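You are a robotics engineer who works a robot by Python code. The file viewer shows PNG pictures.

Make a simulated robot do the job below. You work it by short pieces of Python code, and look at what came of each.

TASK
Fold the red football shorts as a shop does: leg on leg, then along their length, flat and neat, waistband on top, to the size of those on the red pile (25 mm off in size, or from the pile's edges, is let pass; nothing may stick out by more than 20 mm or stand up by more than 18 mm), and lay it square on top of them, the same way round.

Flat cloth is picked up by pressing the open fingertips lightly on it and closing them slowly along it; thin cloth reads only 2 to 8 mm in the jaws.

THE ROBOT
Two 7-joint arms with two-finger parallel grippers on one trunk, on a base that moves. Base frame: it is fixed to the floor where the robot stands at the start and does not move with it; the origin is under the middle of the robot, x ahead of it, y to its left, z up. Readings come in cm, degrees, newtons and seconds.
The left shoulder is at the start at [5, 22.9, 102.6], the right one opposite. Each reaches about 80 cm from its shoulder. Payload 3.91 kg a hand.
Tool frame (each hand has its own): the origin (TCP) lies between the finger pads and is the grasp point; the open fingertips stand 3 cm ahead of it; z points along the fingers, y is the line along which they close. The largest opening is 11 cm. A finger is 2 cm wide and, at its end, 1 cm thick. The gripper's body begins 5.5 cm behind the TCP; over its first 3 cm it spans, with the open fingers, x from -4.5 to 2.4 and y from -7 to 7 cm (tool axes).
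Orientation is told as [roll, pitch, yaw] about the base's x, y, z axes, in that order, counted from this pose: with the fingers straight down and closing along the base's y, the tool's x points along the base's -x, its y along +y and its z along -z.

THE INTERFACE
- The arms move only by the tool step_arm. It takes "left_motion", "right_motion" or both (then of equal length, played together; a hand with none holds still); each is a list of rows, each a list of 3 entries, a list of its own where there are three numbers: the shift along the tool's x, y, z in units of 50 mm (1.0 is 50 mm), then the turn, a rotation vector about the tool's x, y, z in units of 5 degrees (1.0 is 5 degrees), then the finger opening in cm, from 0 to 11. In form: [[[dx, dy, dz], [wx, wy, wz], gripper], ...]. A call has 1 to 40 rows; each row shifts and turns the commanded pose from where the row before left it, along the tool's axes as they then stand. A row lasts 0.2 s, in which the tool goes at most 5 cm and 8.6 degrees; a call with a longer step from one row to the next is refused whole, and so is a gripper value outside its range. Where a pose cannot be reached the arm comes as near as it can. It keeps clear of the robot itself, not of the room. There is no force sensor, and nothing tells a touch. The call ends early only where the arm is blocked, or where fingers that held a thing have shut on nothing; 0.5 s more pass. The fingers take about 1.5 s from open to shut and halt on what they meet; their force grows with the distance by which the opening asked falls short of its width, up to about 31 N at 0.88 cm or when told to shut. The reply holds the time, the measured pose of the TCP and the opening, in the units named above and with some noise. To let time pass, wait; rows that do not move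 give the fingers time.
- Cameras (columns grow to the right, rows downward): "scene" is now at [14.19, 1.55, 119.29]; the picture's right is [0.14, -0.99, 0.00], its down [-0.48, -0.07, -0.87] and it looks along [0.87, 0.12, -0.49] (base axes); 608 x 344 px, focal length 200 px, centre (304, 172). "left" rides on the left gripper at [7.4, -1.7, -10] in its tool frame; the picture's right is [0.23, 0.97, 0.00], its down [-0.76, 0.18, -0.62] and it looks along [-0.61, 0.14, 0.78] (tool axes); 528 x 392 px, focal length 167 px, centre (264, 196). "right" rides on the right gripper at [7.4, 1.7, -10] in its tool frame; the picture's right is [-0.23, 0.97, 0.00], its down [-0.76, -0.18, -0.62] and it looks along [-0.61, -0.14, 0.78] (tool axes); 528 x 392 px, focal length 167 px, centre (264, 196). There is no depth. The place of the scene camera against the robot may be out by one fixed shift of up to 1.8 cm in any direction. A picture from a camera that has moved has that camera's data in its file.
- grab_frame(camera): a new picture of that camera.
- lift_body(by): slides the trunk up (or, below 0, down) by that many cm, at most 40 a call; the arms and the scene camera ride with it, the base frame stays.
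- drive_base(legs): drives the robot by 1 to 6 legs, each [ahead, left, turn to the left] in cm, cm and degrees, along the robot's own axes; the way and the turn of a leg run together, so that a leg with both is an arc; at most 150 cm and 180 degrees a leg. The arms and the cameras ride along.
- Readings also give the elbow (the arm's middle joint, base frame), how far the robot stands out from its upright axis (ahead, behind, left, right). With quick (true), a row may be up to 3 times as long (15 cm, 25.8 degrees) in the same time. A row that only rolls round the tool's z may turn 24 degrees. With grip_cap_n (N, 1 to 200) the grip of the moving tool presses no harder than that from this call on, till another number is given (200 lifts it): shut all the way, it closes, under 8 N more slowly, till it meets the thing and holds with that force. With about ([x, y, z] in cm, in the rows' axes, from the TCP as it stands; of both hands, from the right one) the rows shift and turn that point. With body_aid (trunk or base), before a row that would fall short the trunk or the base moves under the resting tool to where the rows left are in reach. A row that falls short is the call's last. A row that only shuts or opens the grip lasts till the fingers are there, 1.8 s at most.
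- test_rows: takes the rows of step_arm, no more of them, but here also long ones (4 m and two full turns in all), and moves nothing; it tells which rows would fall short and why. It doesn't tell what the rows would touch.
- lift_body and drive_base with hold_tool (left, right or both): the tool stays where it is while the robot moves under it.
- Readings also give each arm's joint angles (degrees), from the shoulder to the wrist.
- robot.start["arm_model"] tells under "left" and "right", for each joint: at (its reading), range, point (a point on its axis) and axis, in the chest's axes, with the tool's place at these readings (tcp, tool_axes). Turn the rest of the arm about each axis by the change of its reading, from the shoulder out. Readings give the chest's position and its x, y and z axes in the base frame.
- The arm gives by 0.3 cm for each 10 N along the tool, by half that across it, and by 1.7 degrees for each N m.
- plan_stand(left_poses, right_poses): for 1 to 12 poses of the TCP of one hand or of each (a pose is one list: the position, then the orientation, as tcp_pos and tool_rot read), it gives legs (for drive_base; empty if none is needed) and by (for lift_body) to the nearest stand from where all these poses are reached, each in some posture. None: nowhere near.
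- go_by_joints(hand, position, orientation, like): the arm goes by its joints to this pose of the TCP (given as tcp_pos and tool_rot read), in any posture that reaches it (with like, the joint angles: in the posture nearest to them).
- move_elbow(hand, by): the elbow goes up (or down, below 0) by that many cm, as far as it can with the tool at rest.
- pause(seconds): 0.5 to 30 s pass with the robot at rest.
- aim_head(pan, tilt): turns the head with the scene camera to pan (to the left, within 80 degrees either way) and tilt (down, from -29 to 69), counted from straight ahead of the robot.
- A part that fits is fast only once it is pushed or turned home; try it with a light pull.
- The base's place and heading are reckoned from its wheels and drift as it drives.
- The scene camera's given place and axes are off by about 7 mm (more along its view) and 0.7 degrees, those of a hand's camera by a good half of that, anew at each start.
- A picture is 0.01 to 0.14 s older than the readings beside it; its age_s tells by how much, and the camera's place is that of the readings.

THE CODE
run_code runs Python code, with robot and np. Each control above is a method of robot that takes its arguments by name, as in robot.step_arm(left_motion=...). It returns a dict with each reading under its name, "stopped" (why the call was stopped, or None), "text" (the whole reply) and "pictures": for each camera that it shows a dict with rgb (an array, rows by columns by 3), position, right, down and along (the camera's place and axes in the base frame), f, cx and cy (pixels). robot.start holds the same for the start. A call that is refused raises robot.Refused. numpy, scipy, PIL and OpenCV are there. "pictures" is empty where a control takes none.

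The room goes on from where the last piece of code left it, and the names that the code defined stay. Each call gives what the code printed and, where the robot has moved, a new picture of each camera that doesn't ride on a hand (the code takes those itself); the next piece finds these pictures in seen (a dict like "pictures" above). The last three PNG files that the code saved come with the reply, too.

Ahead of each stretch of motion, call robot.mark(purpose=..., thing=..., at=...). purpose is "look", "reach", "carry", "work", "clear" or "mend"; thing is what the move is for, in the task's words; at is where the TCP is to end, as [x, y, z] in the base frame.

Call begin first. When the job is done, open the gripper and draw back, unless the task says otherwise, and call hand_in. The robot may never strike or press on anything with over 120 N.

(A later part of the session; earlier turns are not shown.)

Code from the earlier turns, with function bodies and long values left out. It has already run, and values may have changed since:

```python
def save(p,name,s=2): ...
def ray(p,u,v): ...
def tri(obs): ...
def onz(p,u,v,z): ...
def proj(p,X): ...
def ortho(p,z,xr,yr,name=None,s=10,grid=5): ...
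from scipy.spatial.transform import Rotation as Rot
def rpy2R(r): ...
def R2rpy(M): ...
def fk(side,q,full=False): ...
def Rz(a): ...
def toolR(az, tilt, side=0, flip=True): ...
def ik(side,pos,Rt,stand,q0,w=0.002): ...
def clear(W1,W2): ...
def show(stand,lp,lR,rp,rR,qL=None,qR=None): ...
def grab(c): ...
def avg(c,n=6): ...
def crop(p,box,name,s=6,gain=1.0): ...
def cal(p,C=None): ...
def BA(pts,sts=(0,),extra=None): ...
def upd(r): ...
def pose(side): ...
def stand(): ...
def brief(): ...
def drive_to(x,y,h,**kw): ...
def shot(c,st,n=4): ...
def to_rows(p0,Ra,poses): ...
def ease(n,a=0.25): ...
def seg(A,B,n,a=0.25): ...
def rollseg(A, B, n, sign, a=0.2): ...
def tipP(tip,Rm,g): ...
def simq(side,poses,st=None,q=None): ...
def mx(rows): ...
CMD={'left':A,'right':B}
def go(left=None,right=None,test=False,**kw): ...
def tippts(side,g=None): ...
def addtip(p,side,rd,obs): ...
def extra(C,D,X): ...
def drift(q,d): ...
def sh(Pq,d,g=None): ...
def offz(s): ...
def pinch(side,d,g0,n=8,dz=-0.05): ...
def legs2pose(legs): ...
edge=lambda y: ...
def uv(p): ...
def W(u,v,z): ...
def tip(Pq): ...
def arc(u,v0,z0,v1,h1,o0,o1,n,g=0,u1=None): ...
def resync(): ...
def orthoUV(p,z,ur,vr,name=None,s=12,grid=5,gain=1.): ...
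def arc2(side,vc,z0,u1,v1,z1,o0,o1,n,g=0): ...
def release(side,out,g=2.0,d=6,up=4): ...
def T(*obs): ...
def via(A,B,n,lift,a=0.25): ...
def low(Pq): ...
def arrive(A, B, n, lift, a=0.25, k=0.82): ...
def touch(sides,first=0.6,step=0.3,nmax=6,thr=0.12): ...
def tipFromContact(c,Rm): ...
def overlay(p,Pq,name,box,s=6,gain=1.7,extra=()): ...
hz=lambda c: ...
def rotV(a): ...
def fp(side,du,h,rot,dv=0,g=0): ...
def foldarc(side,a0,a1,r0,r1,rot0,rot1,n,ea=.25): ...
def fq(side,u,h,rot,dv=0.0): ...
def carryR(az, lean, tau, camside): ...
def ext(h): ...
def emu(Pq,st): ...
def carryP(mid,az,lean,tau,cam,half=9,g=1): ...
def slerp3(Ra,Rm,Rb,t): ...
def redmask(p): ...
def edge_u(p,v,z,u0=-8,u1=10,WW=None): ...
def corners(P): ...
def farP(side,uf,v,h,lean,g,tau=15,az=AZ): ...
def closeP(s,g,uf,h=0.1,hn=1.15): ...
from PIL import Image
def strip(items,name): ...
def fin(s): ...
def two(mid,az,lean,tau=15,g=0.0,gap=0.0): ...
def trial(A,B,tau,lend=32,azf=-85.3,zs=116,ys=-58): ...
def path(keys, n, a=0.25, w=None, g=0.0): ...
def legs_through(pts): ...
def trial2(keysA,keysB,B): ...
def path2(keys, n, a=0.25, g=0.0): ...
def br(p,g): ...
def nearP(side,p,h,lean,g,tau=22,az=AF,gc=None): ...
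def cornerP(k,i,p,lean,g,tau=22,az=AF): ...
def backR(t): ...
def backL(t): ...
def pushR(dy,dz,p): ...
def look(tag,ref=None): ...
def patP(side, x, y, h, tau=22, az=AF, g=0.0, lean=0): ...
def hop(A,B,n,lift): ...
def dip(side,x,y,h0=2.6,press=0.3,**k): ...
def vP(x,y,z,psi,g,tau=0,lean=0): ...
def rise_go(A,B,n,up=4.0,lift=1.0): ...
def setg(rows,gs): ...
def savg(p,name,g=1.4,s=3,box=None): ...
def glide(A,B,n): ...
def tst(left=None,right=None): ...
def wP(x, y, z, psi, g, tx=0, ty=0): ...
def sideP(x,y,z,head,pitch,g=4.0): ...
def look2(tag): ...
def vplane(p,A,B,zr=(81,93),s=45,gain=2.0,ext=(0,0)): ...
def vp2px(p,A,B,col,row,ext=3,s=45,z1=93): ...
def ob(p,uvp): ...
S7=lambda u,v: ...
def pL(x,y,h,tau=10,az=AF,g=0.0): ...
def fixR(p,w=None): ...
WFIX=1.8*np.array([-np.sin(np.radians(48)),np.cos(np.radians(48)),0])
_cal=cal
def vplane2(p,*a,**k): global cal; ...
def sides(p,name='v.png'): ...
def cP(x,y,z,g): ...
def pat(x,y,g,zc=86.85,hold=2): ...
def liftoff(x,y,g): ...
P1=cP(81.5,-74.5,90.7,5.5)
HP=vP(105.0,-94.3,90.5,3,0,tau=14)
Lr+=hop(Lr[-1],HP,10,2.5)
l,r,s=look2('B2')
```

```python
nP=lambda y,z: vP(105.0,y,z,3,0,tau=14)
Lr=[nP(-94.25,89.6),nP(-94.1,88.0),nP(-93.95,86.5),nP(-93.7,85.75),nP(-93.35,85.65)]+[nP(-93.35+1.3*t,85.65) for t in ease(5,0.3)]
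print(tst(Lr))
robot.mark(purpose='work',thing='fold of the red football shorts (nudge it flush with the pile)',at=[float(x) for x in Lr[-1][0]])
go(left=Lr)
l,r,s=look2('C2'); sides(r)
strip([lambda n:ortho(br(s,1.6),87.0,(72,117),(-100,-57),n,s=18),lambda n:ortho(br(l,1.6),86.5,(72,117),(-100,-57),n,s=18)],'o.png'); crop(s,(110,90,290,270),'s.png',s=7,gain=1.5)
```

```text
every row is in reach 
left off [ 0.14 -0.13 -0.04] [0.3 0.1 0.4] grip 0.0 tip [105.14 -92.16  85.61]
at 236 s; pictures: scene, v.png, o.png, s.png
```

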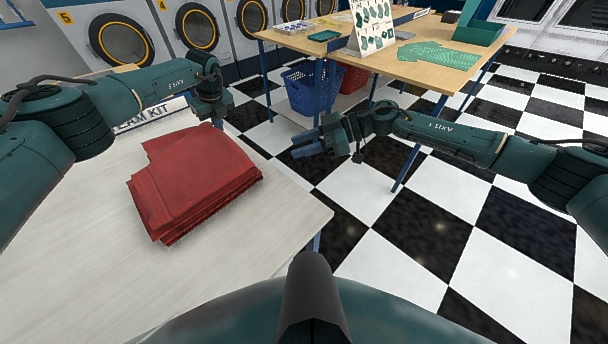

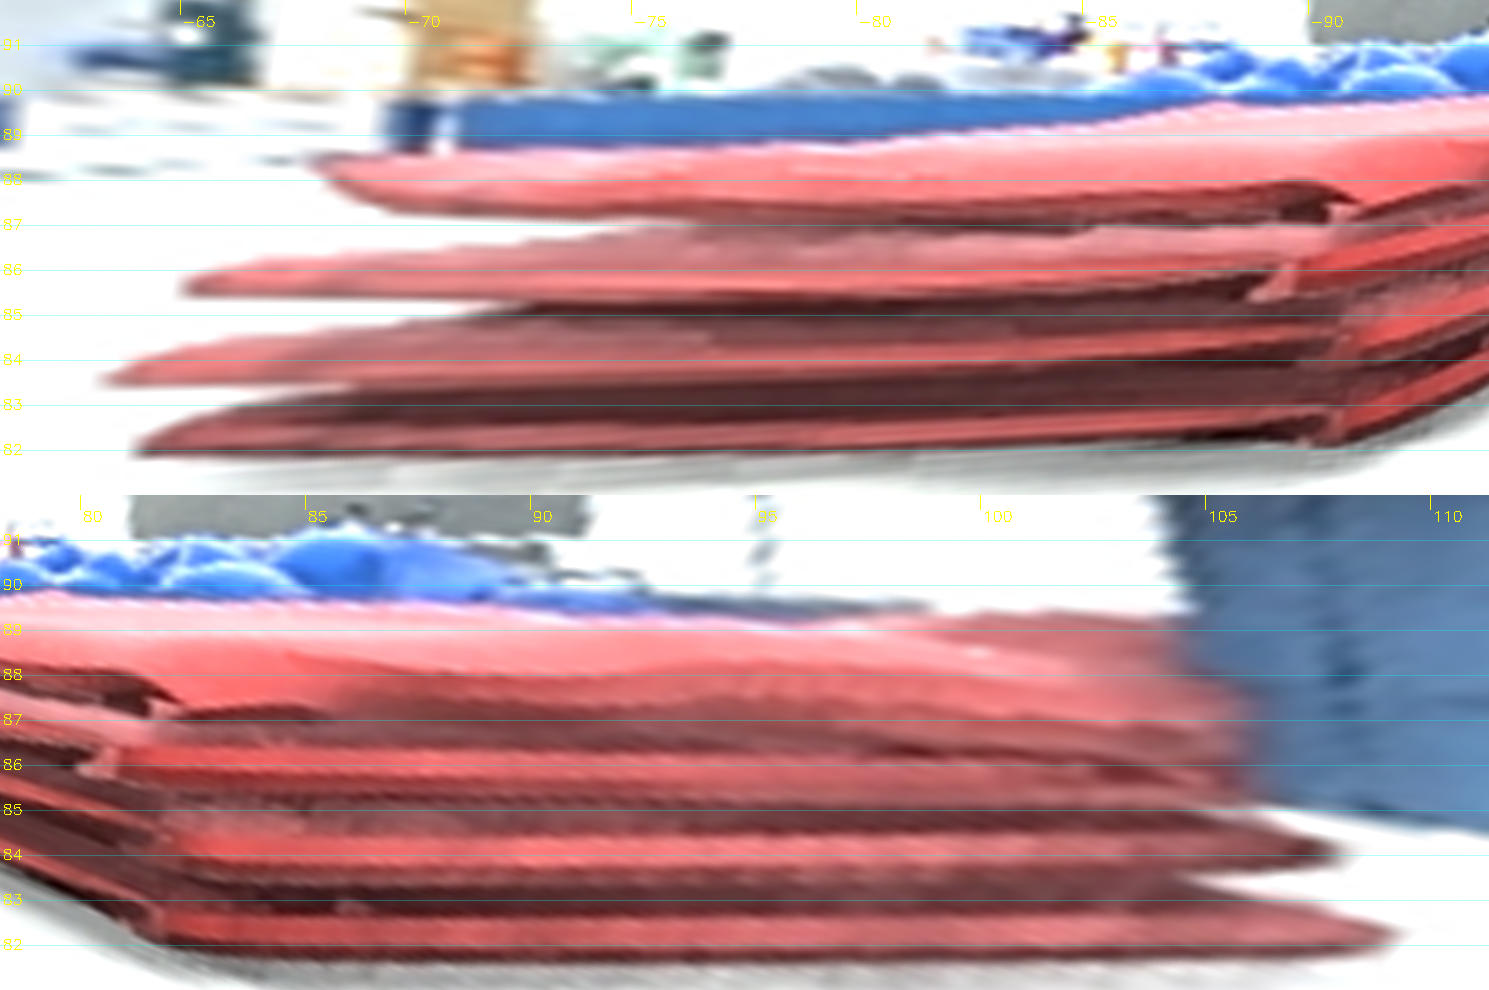

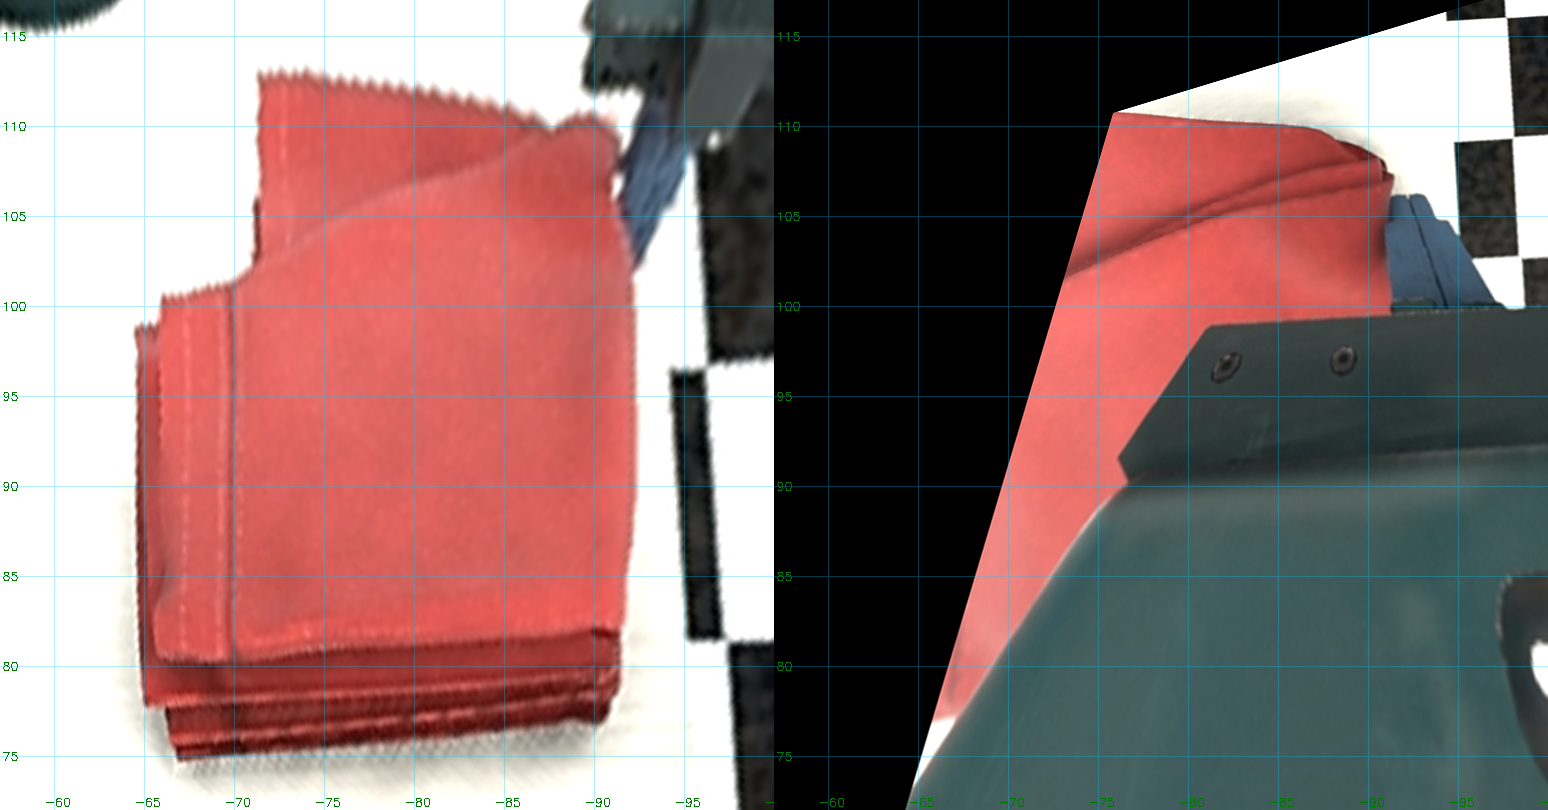

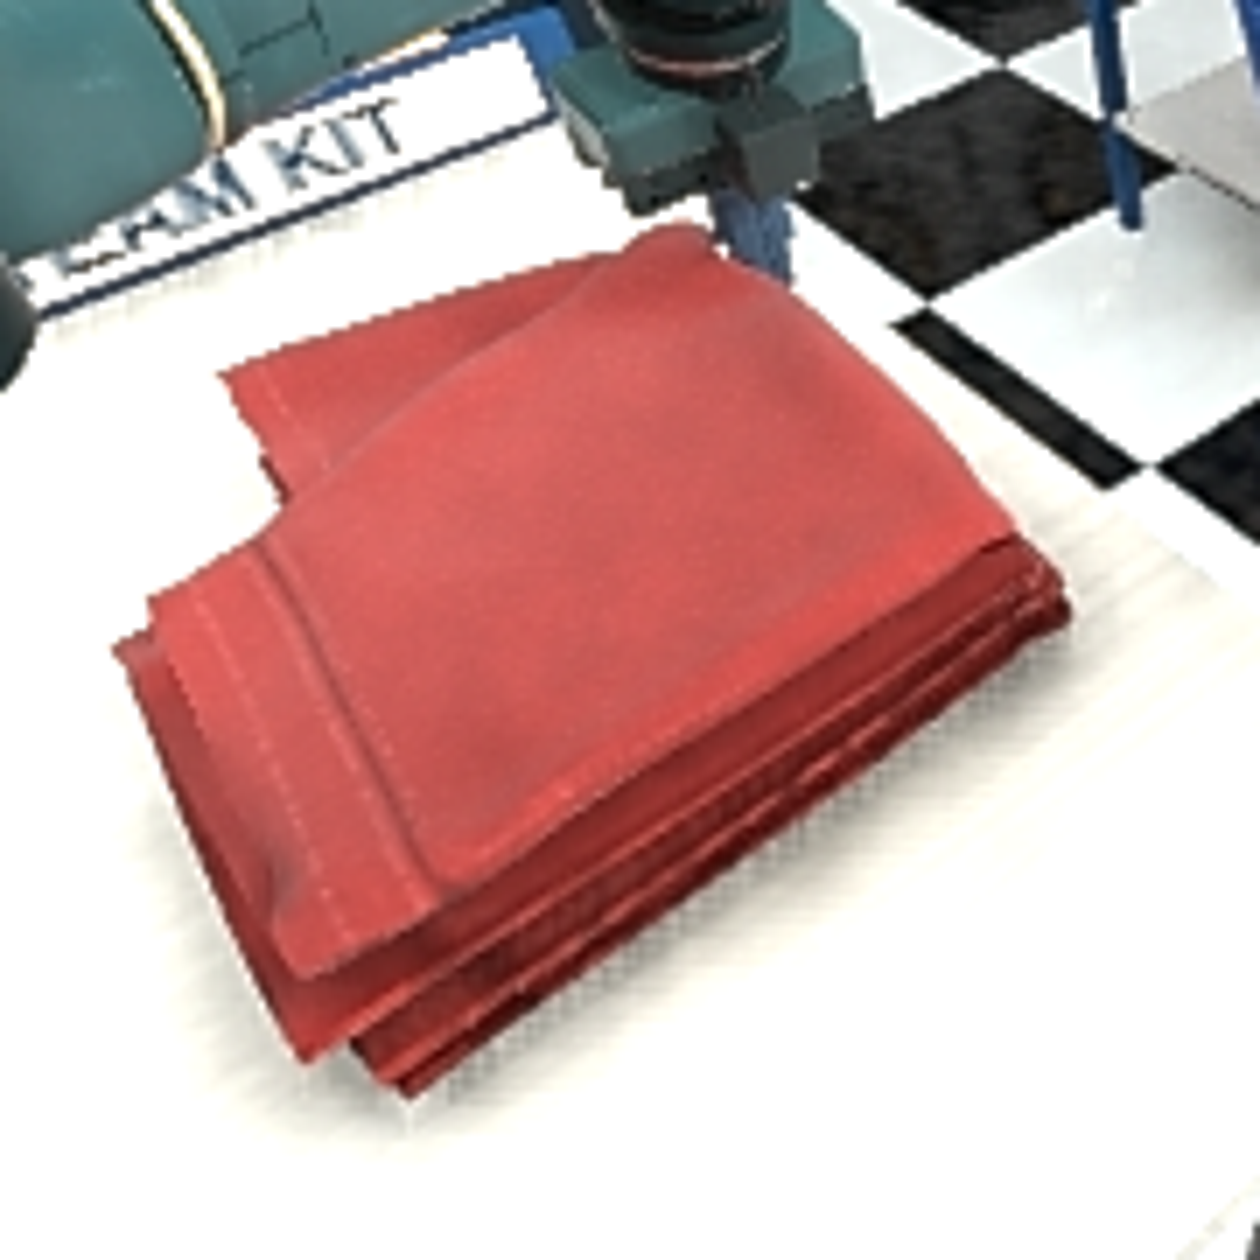

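```python
Lr=[nP(-92.3,85.7),nP(-93.0,85.9),nP(-93.7,86.7),nP(-94.0,88.3),nP(-94.0,90.0),nP(-93.9,91.0)]
robot.mark(purpose='clear',thing='fold of the red football shorts',at=[float(x) for x in Lr[-1][0]])
go(left=Lr)
l,r,s=look2('D2')
def sides(p,name='v.png'):
    a=vplane2(p,(79.6,-64),(81.6,-91),ext=(3,8),zr=(82,92),s=42); b=vplane2(p,(81.2,-90.5),(109,-90.5),ext=(3,8),zr=(82,92),s=42)
    w=min(a.shape[1],b.shape[1]); Image.fromarray(np.vstack([a[:,:w],b[:,:w]])).save(name)
sides(r)
strip([lambda n:ortho(br(s,1.6),87.0,(72,117),(-100,-57),n,s=18),lambda n:ortho(br(l,1.6),86.5,(72,117),(-100,-57),n,s=18)],'o.png'); crop(s,(110,90,290,270),'s.png',s=7,gain=1.5)
```

```text
left off [ 0.14 -0.05 -0.01] [0.3 0.  0.5] grip 0.0 tip [105.14 -93.93  90.99]
at 238 s; pictures: scene, v.png, o.png, s.png
```

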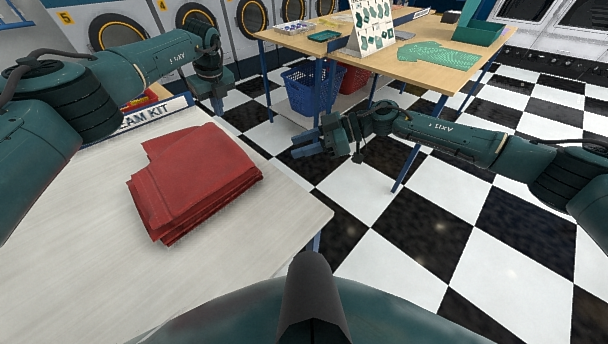

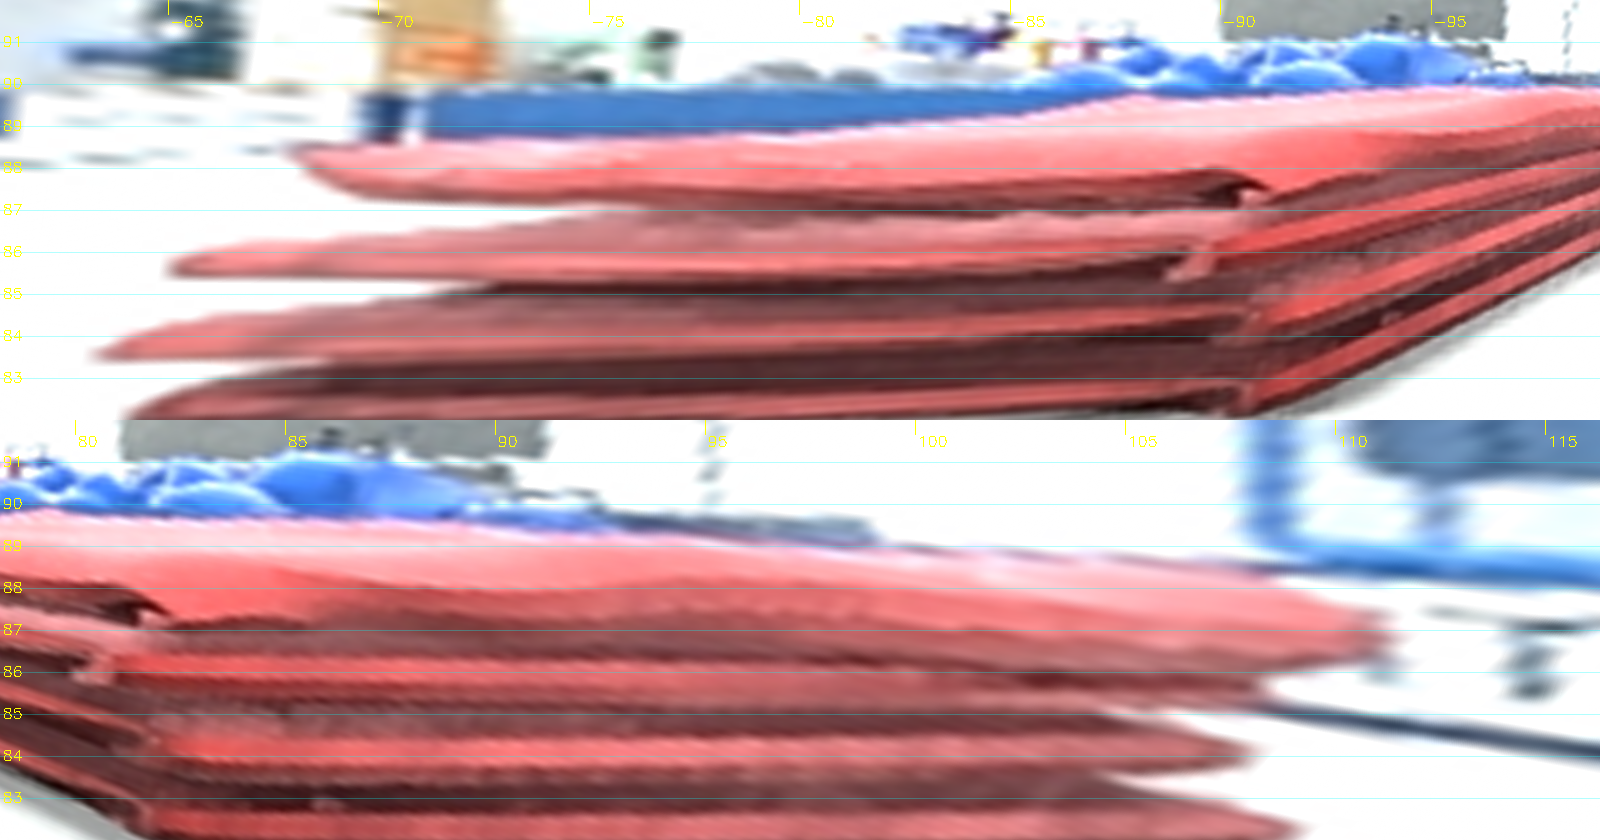

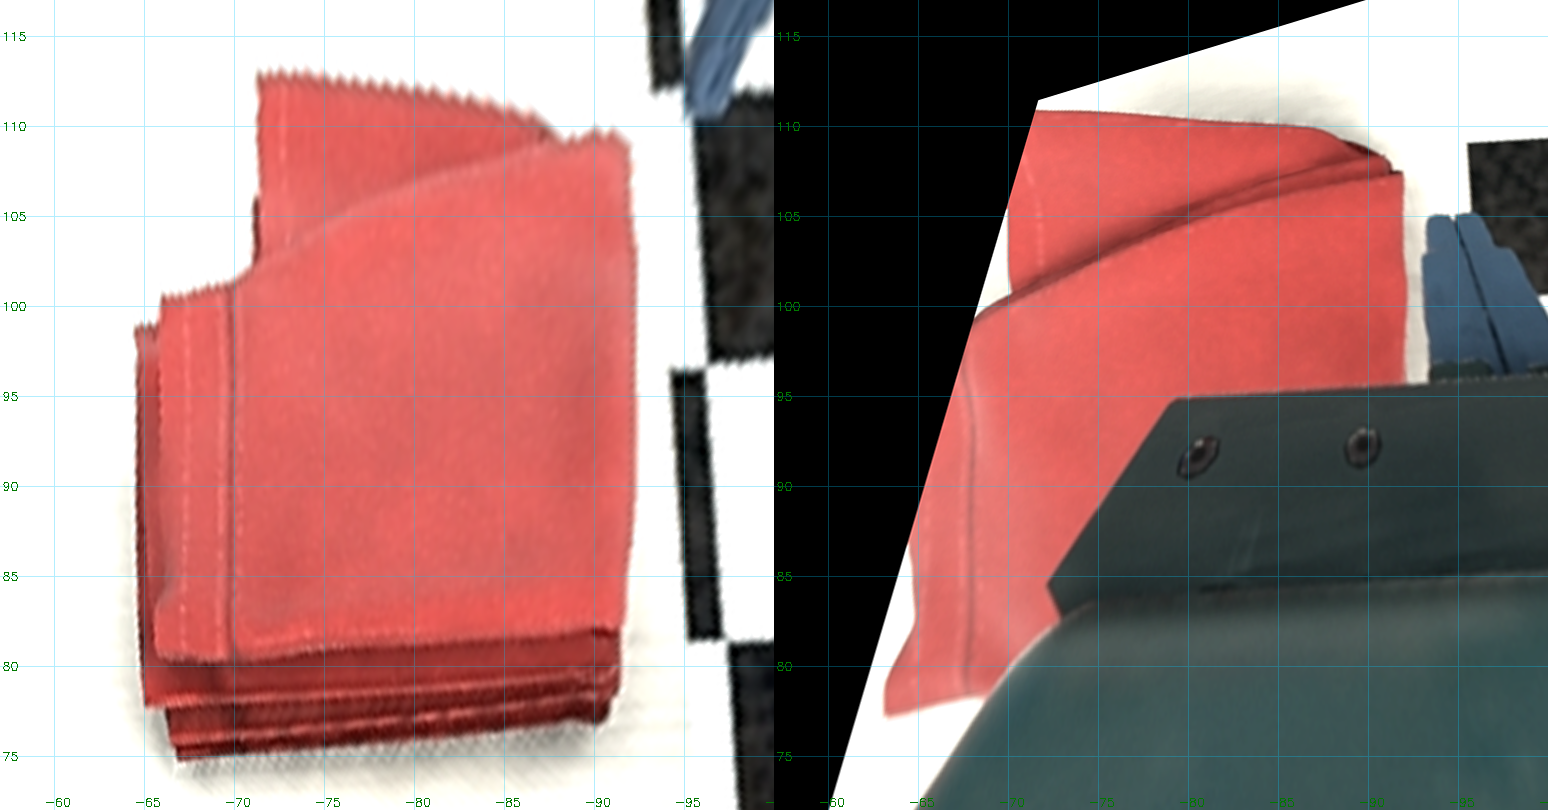

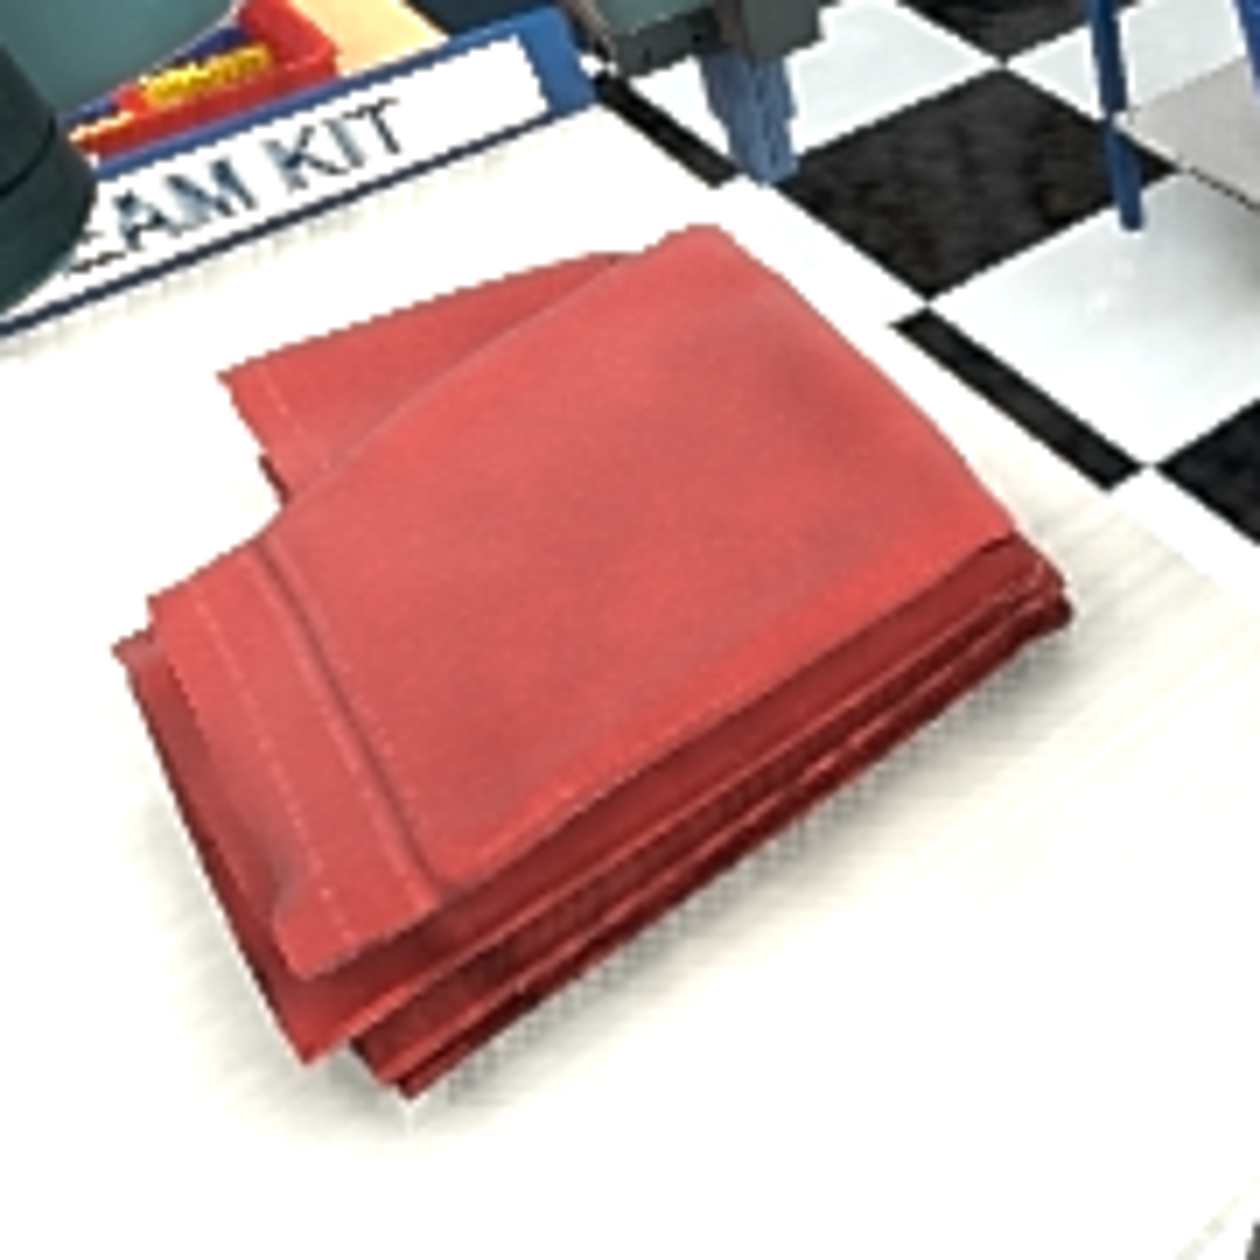

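```python
aL,aR=CMD['left'],CMD['right']
EL=vP(90,-56,107,3,8,tau=10)
Lr=[]
for P,t in zip(seg(aL,EL,18,0.3),ease(18,0.3)): Lr.append(sh(P,[0,0,5*np.sin(np.pi*t**0.7)]))
Lr=setg(Lr,[0,1.4,2.8,4.2,5.6,7]+[8]*12)
ER=sh(aR,-9*aR[1][:,2]+np.array([0,0,2.0]),8)
Rr=setg(seg(aR,ER,18,0.3),[4,5,6,7]+[8]*14)
t_=tst(Lr,Rr); print(t_)
if t_.startswith('every'):
    robot.mark(purpose='clear',thing='red football shorts on the pile',at=[float(x) for x in EL[0]])
    go(left=Lr,right=Rr); brief()
    l,r,s=look2('E2')
    strip([lambda n:ortho(br(s,1.6),87.3,(72,117),(-100,-57),n,s=18),lambda n:ortho(br(l,1.6),87.3,(72,117),(-100,-57),n,s=18)],'o.png')
    crop(s,(110,90,290,270),'s.png',s=6,gain=1.4)
    Image.fromarray(np.clip(r['rgb'].astype(float)*1.9,0,255).astype('u1')).crop((180,60,360,170)).resize((1440,880),Image.BICUBIC).rotate(169).save('r.png')
```

```text
left hand would fall short: row 16, 17 (row 16: joint 6 at its end (1 is at the shoulder); short by 0.4 cm and 0.0 degrees; another posture of the arm reaches the last po
at 238 s; pictures: scene
```

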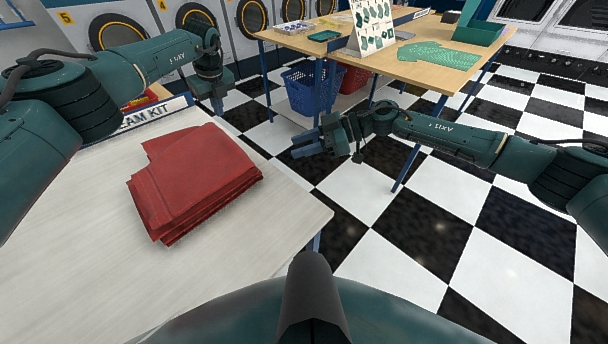

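```python
EL=vP(88,-56,103,3,8,tau=20)
Lr=setg([sh(P,[0,0,4*np.sin(np.pi*t**0.7)]) for P,t in zip(seg(aL,EL,18,0.3),ease(18,0.3))],[0,1.4,2.8,4.2,5.6,7]+[8]*12)
t_=tst(Lr,Rr); print(t_,[round(min(c[:,2].min() for c in corners(P).values()),1) for P in Lr])
if t_.startswith('every'):
    robot.mark(purpose='clear',thing='red football shorts on the pile',at=[float(x) for x in EL[0]])
    go(left=Lr,right=Rr); brief()
    l,r,s=look2('E2')
    strip([lambda n:ortho(br(s,1.6),87.3,(72,117),(-100,-57),n,s=18),lambda n:ortho(br(l,1.6),87.3,(72,117),(-100,-57),n,s=18)],'o.png')
    crop(s,(110,90,290,270),'s.png',s=6,gain=1.4)
    Image.fromarray(np.clip(r['rgb'].astype(float)*1.9,0,255).astype('u1')).crop((180,60,360,170)).resize((1440,880),Image.BICUBIC).rotate(169).save('r.png')
```

```text
every row is in reach  [np.float64(91.2), np.float64(92.2), np.float64(93.3), np.float64(94.7), np.float64(96.2), np.float64(97.7), np.float64(98.8), np.float64(99.7), np.float64(100.4), np.float64(101.0), np.float64(101.4), np.float64(101.8), np.float64(102.1), np.float64(102.3), np.float64(102.5), np.float64(102.6), np.float64(102.6), np.float64(102.7)]
left off [-0.05 -0.15  0.14] [0.3 0.3 0.1] grip 7.96 tip [ 87.94 -56.13 103.14]
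right off [-0.02  0.09  0.1 ] [-0.1  0.2  0.2] grip 7.96 tip [  70.53 -105.39   98.46]
left [86.93, -56.2, 105.96] [-0.3, 19.7, -177.0] grip 7.96 q [108.3, 98.5, -79.8, 134.3, -92.1, 109.0, 77.3] elb [74.6, -29.6, 112.09]
right [68.73, -107.55, 99.5] [0.1, -69.8, 50.1] grip 7.96 q [73.8, 45.4, -77.8, 87.3, -36.3, 54.5, 105.1] elb [27.4, -118.4, 106.5]
base [36.17, -67.77, -42.5] chest [36.57, -67.77, 112.58] t 241.6 stopped None
at 242 s; pictures: scene, o.png, s.png, r.png
```

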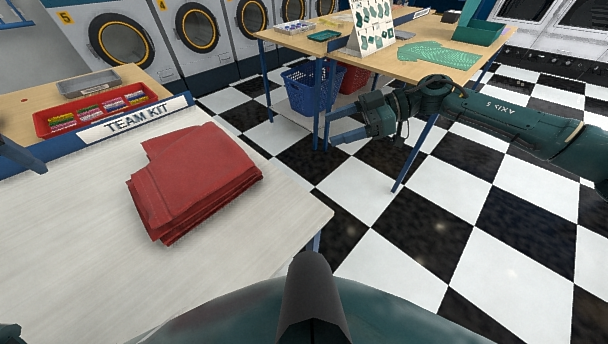

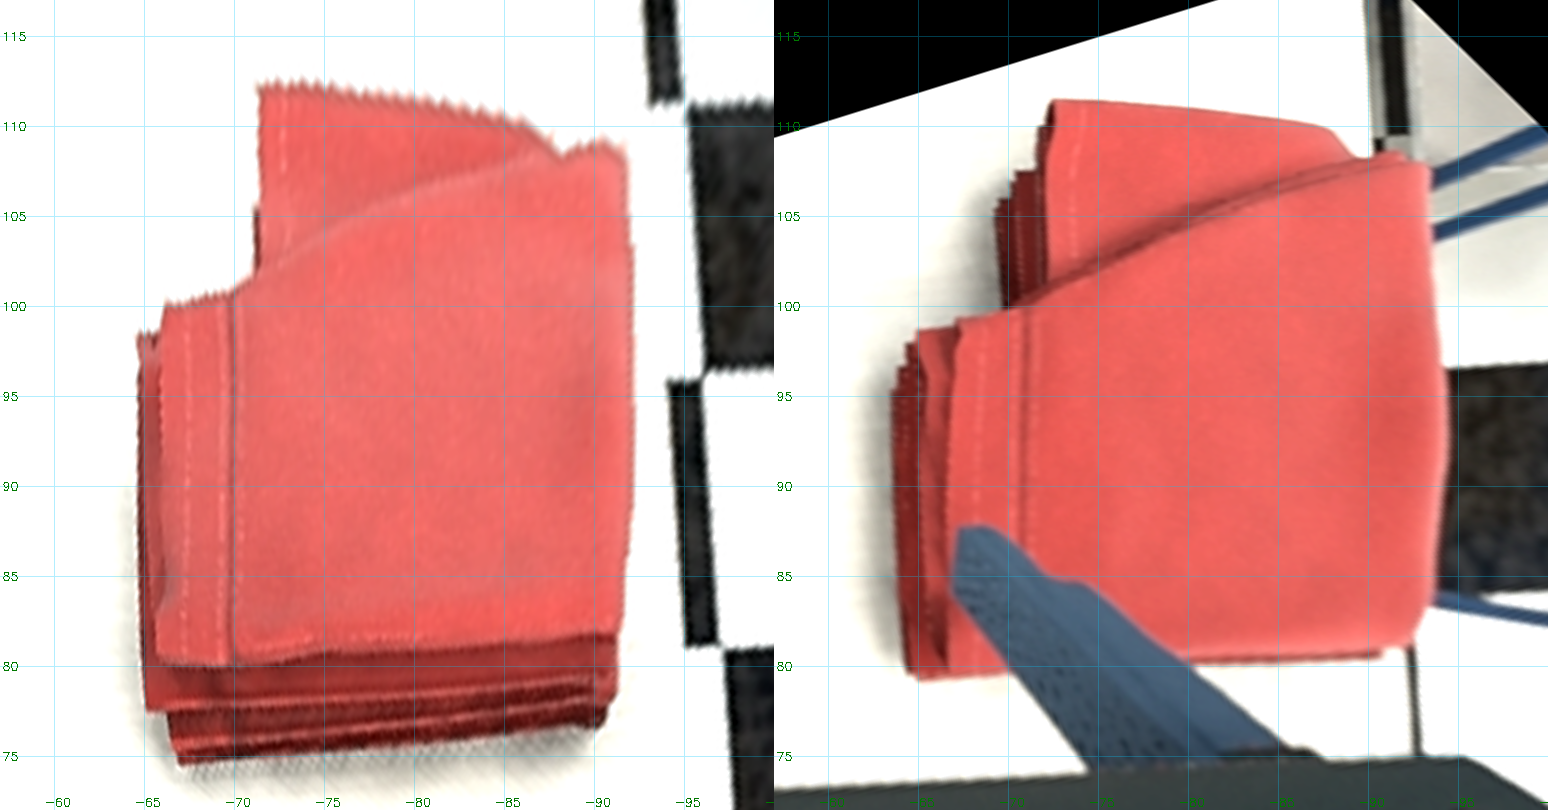

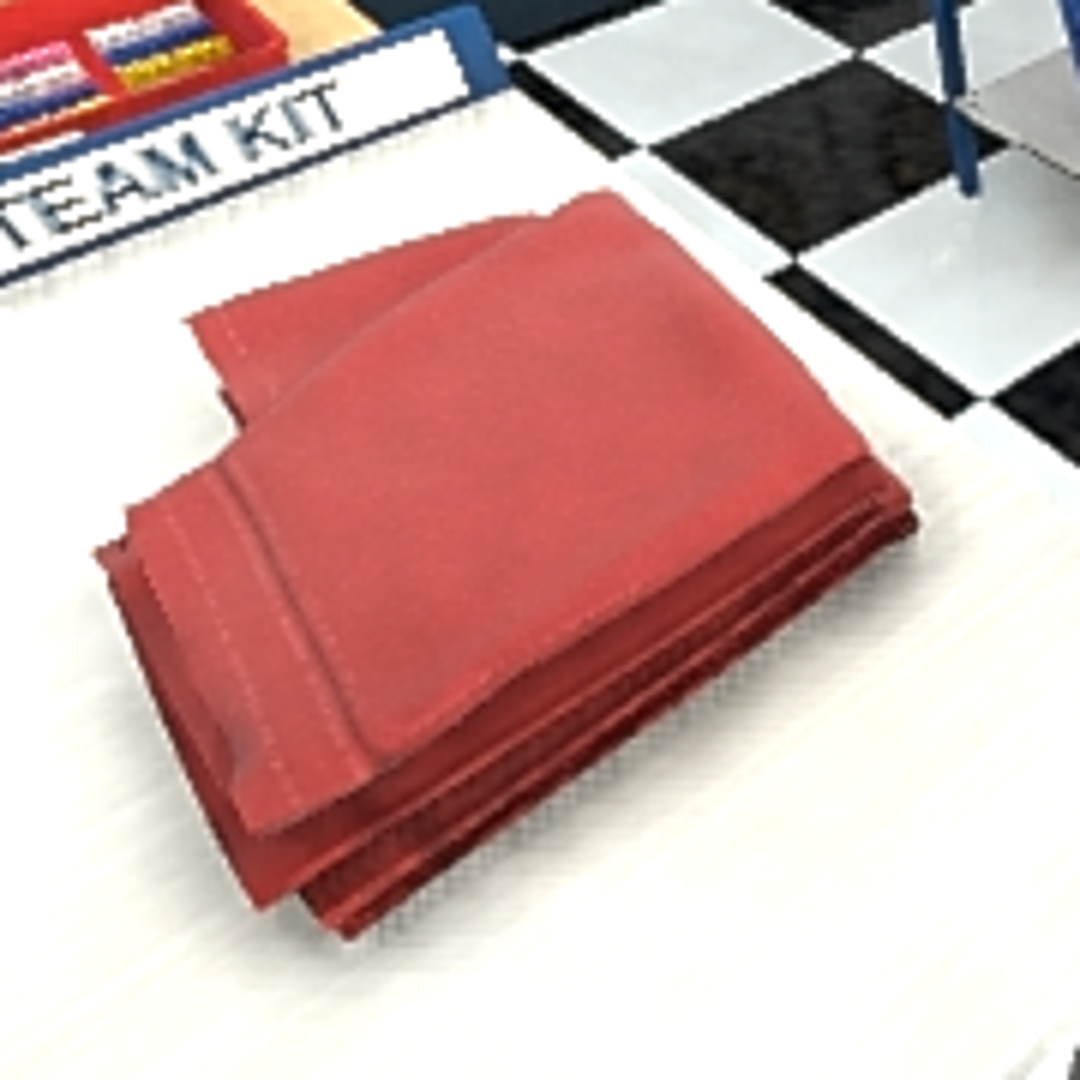

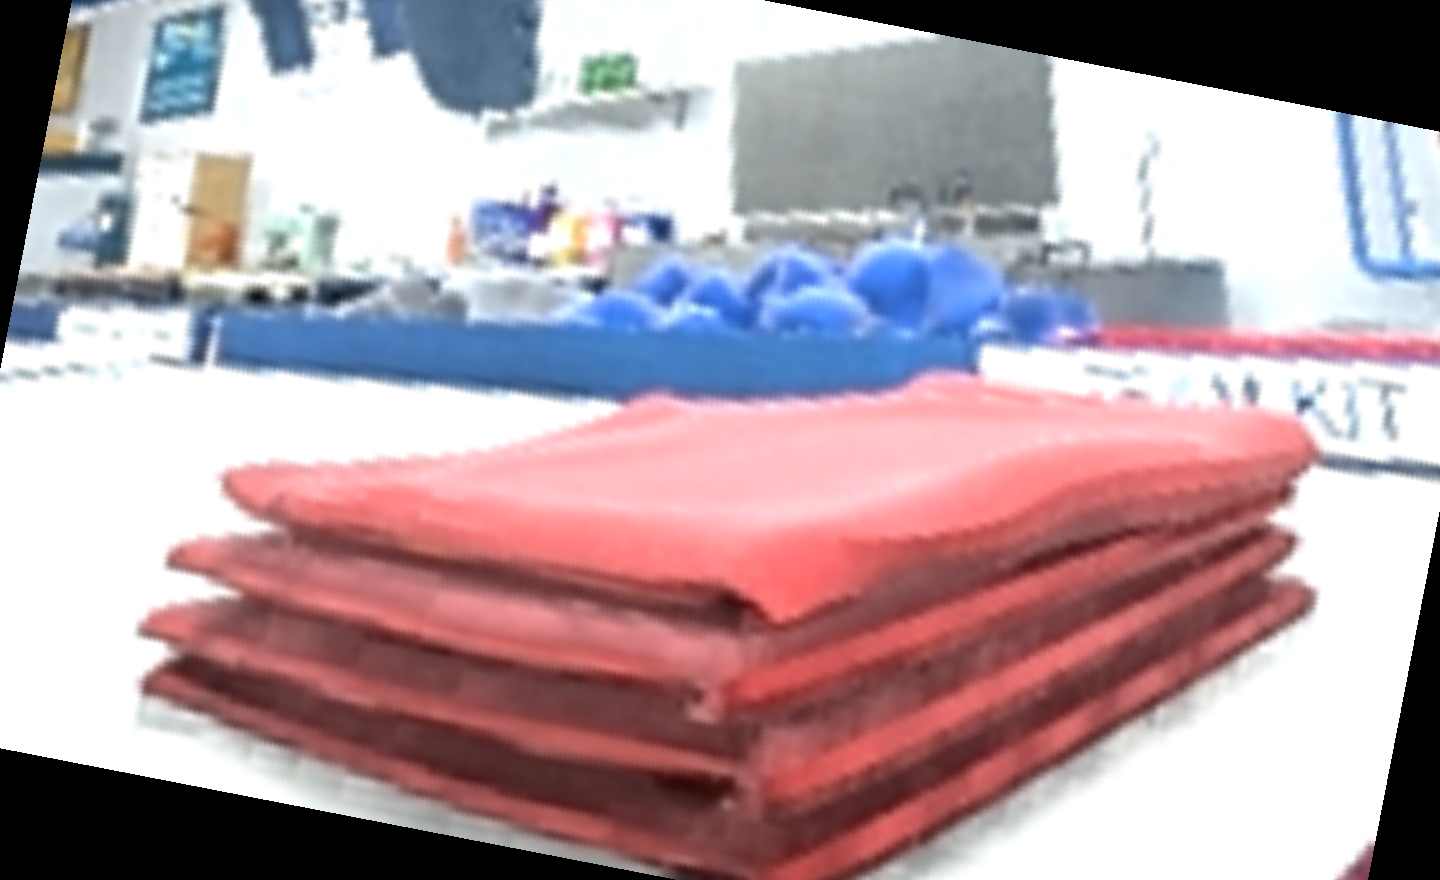

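Request:
hand_in()

```text
Handed in.
```

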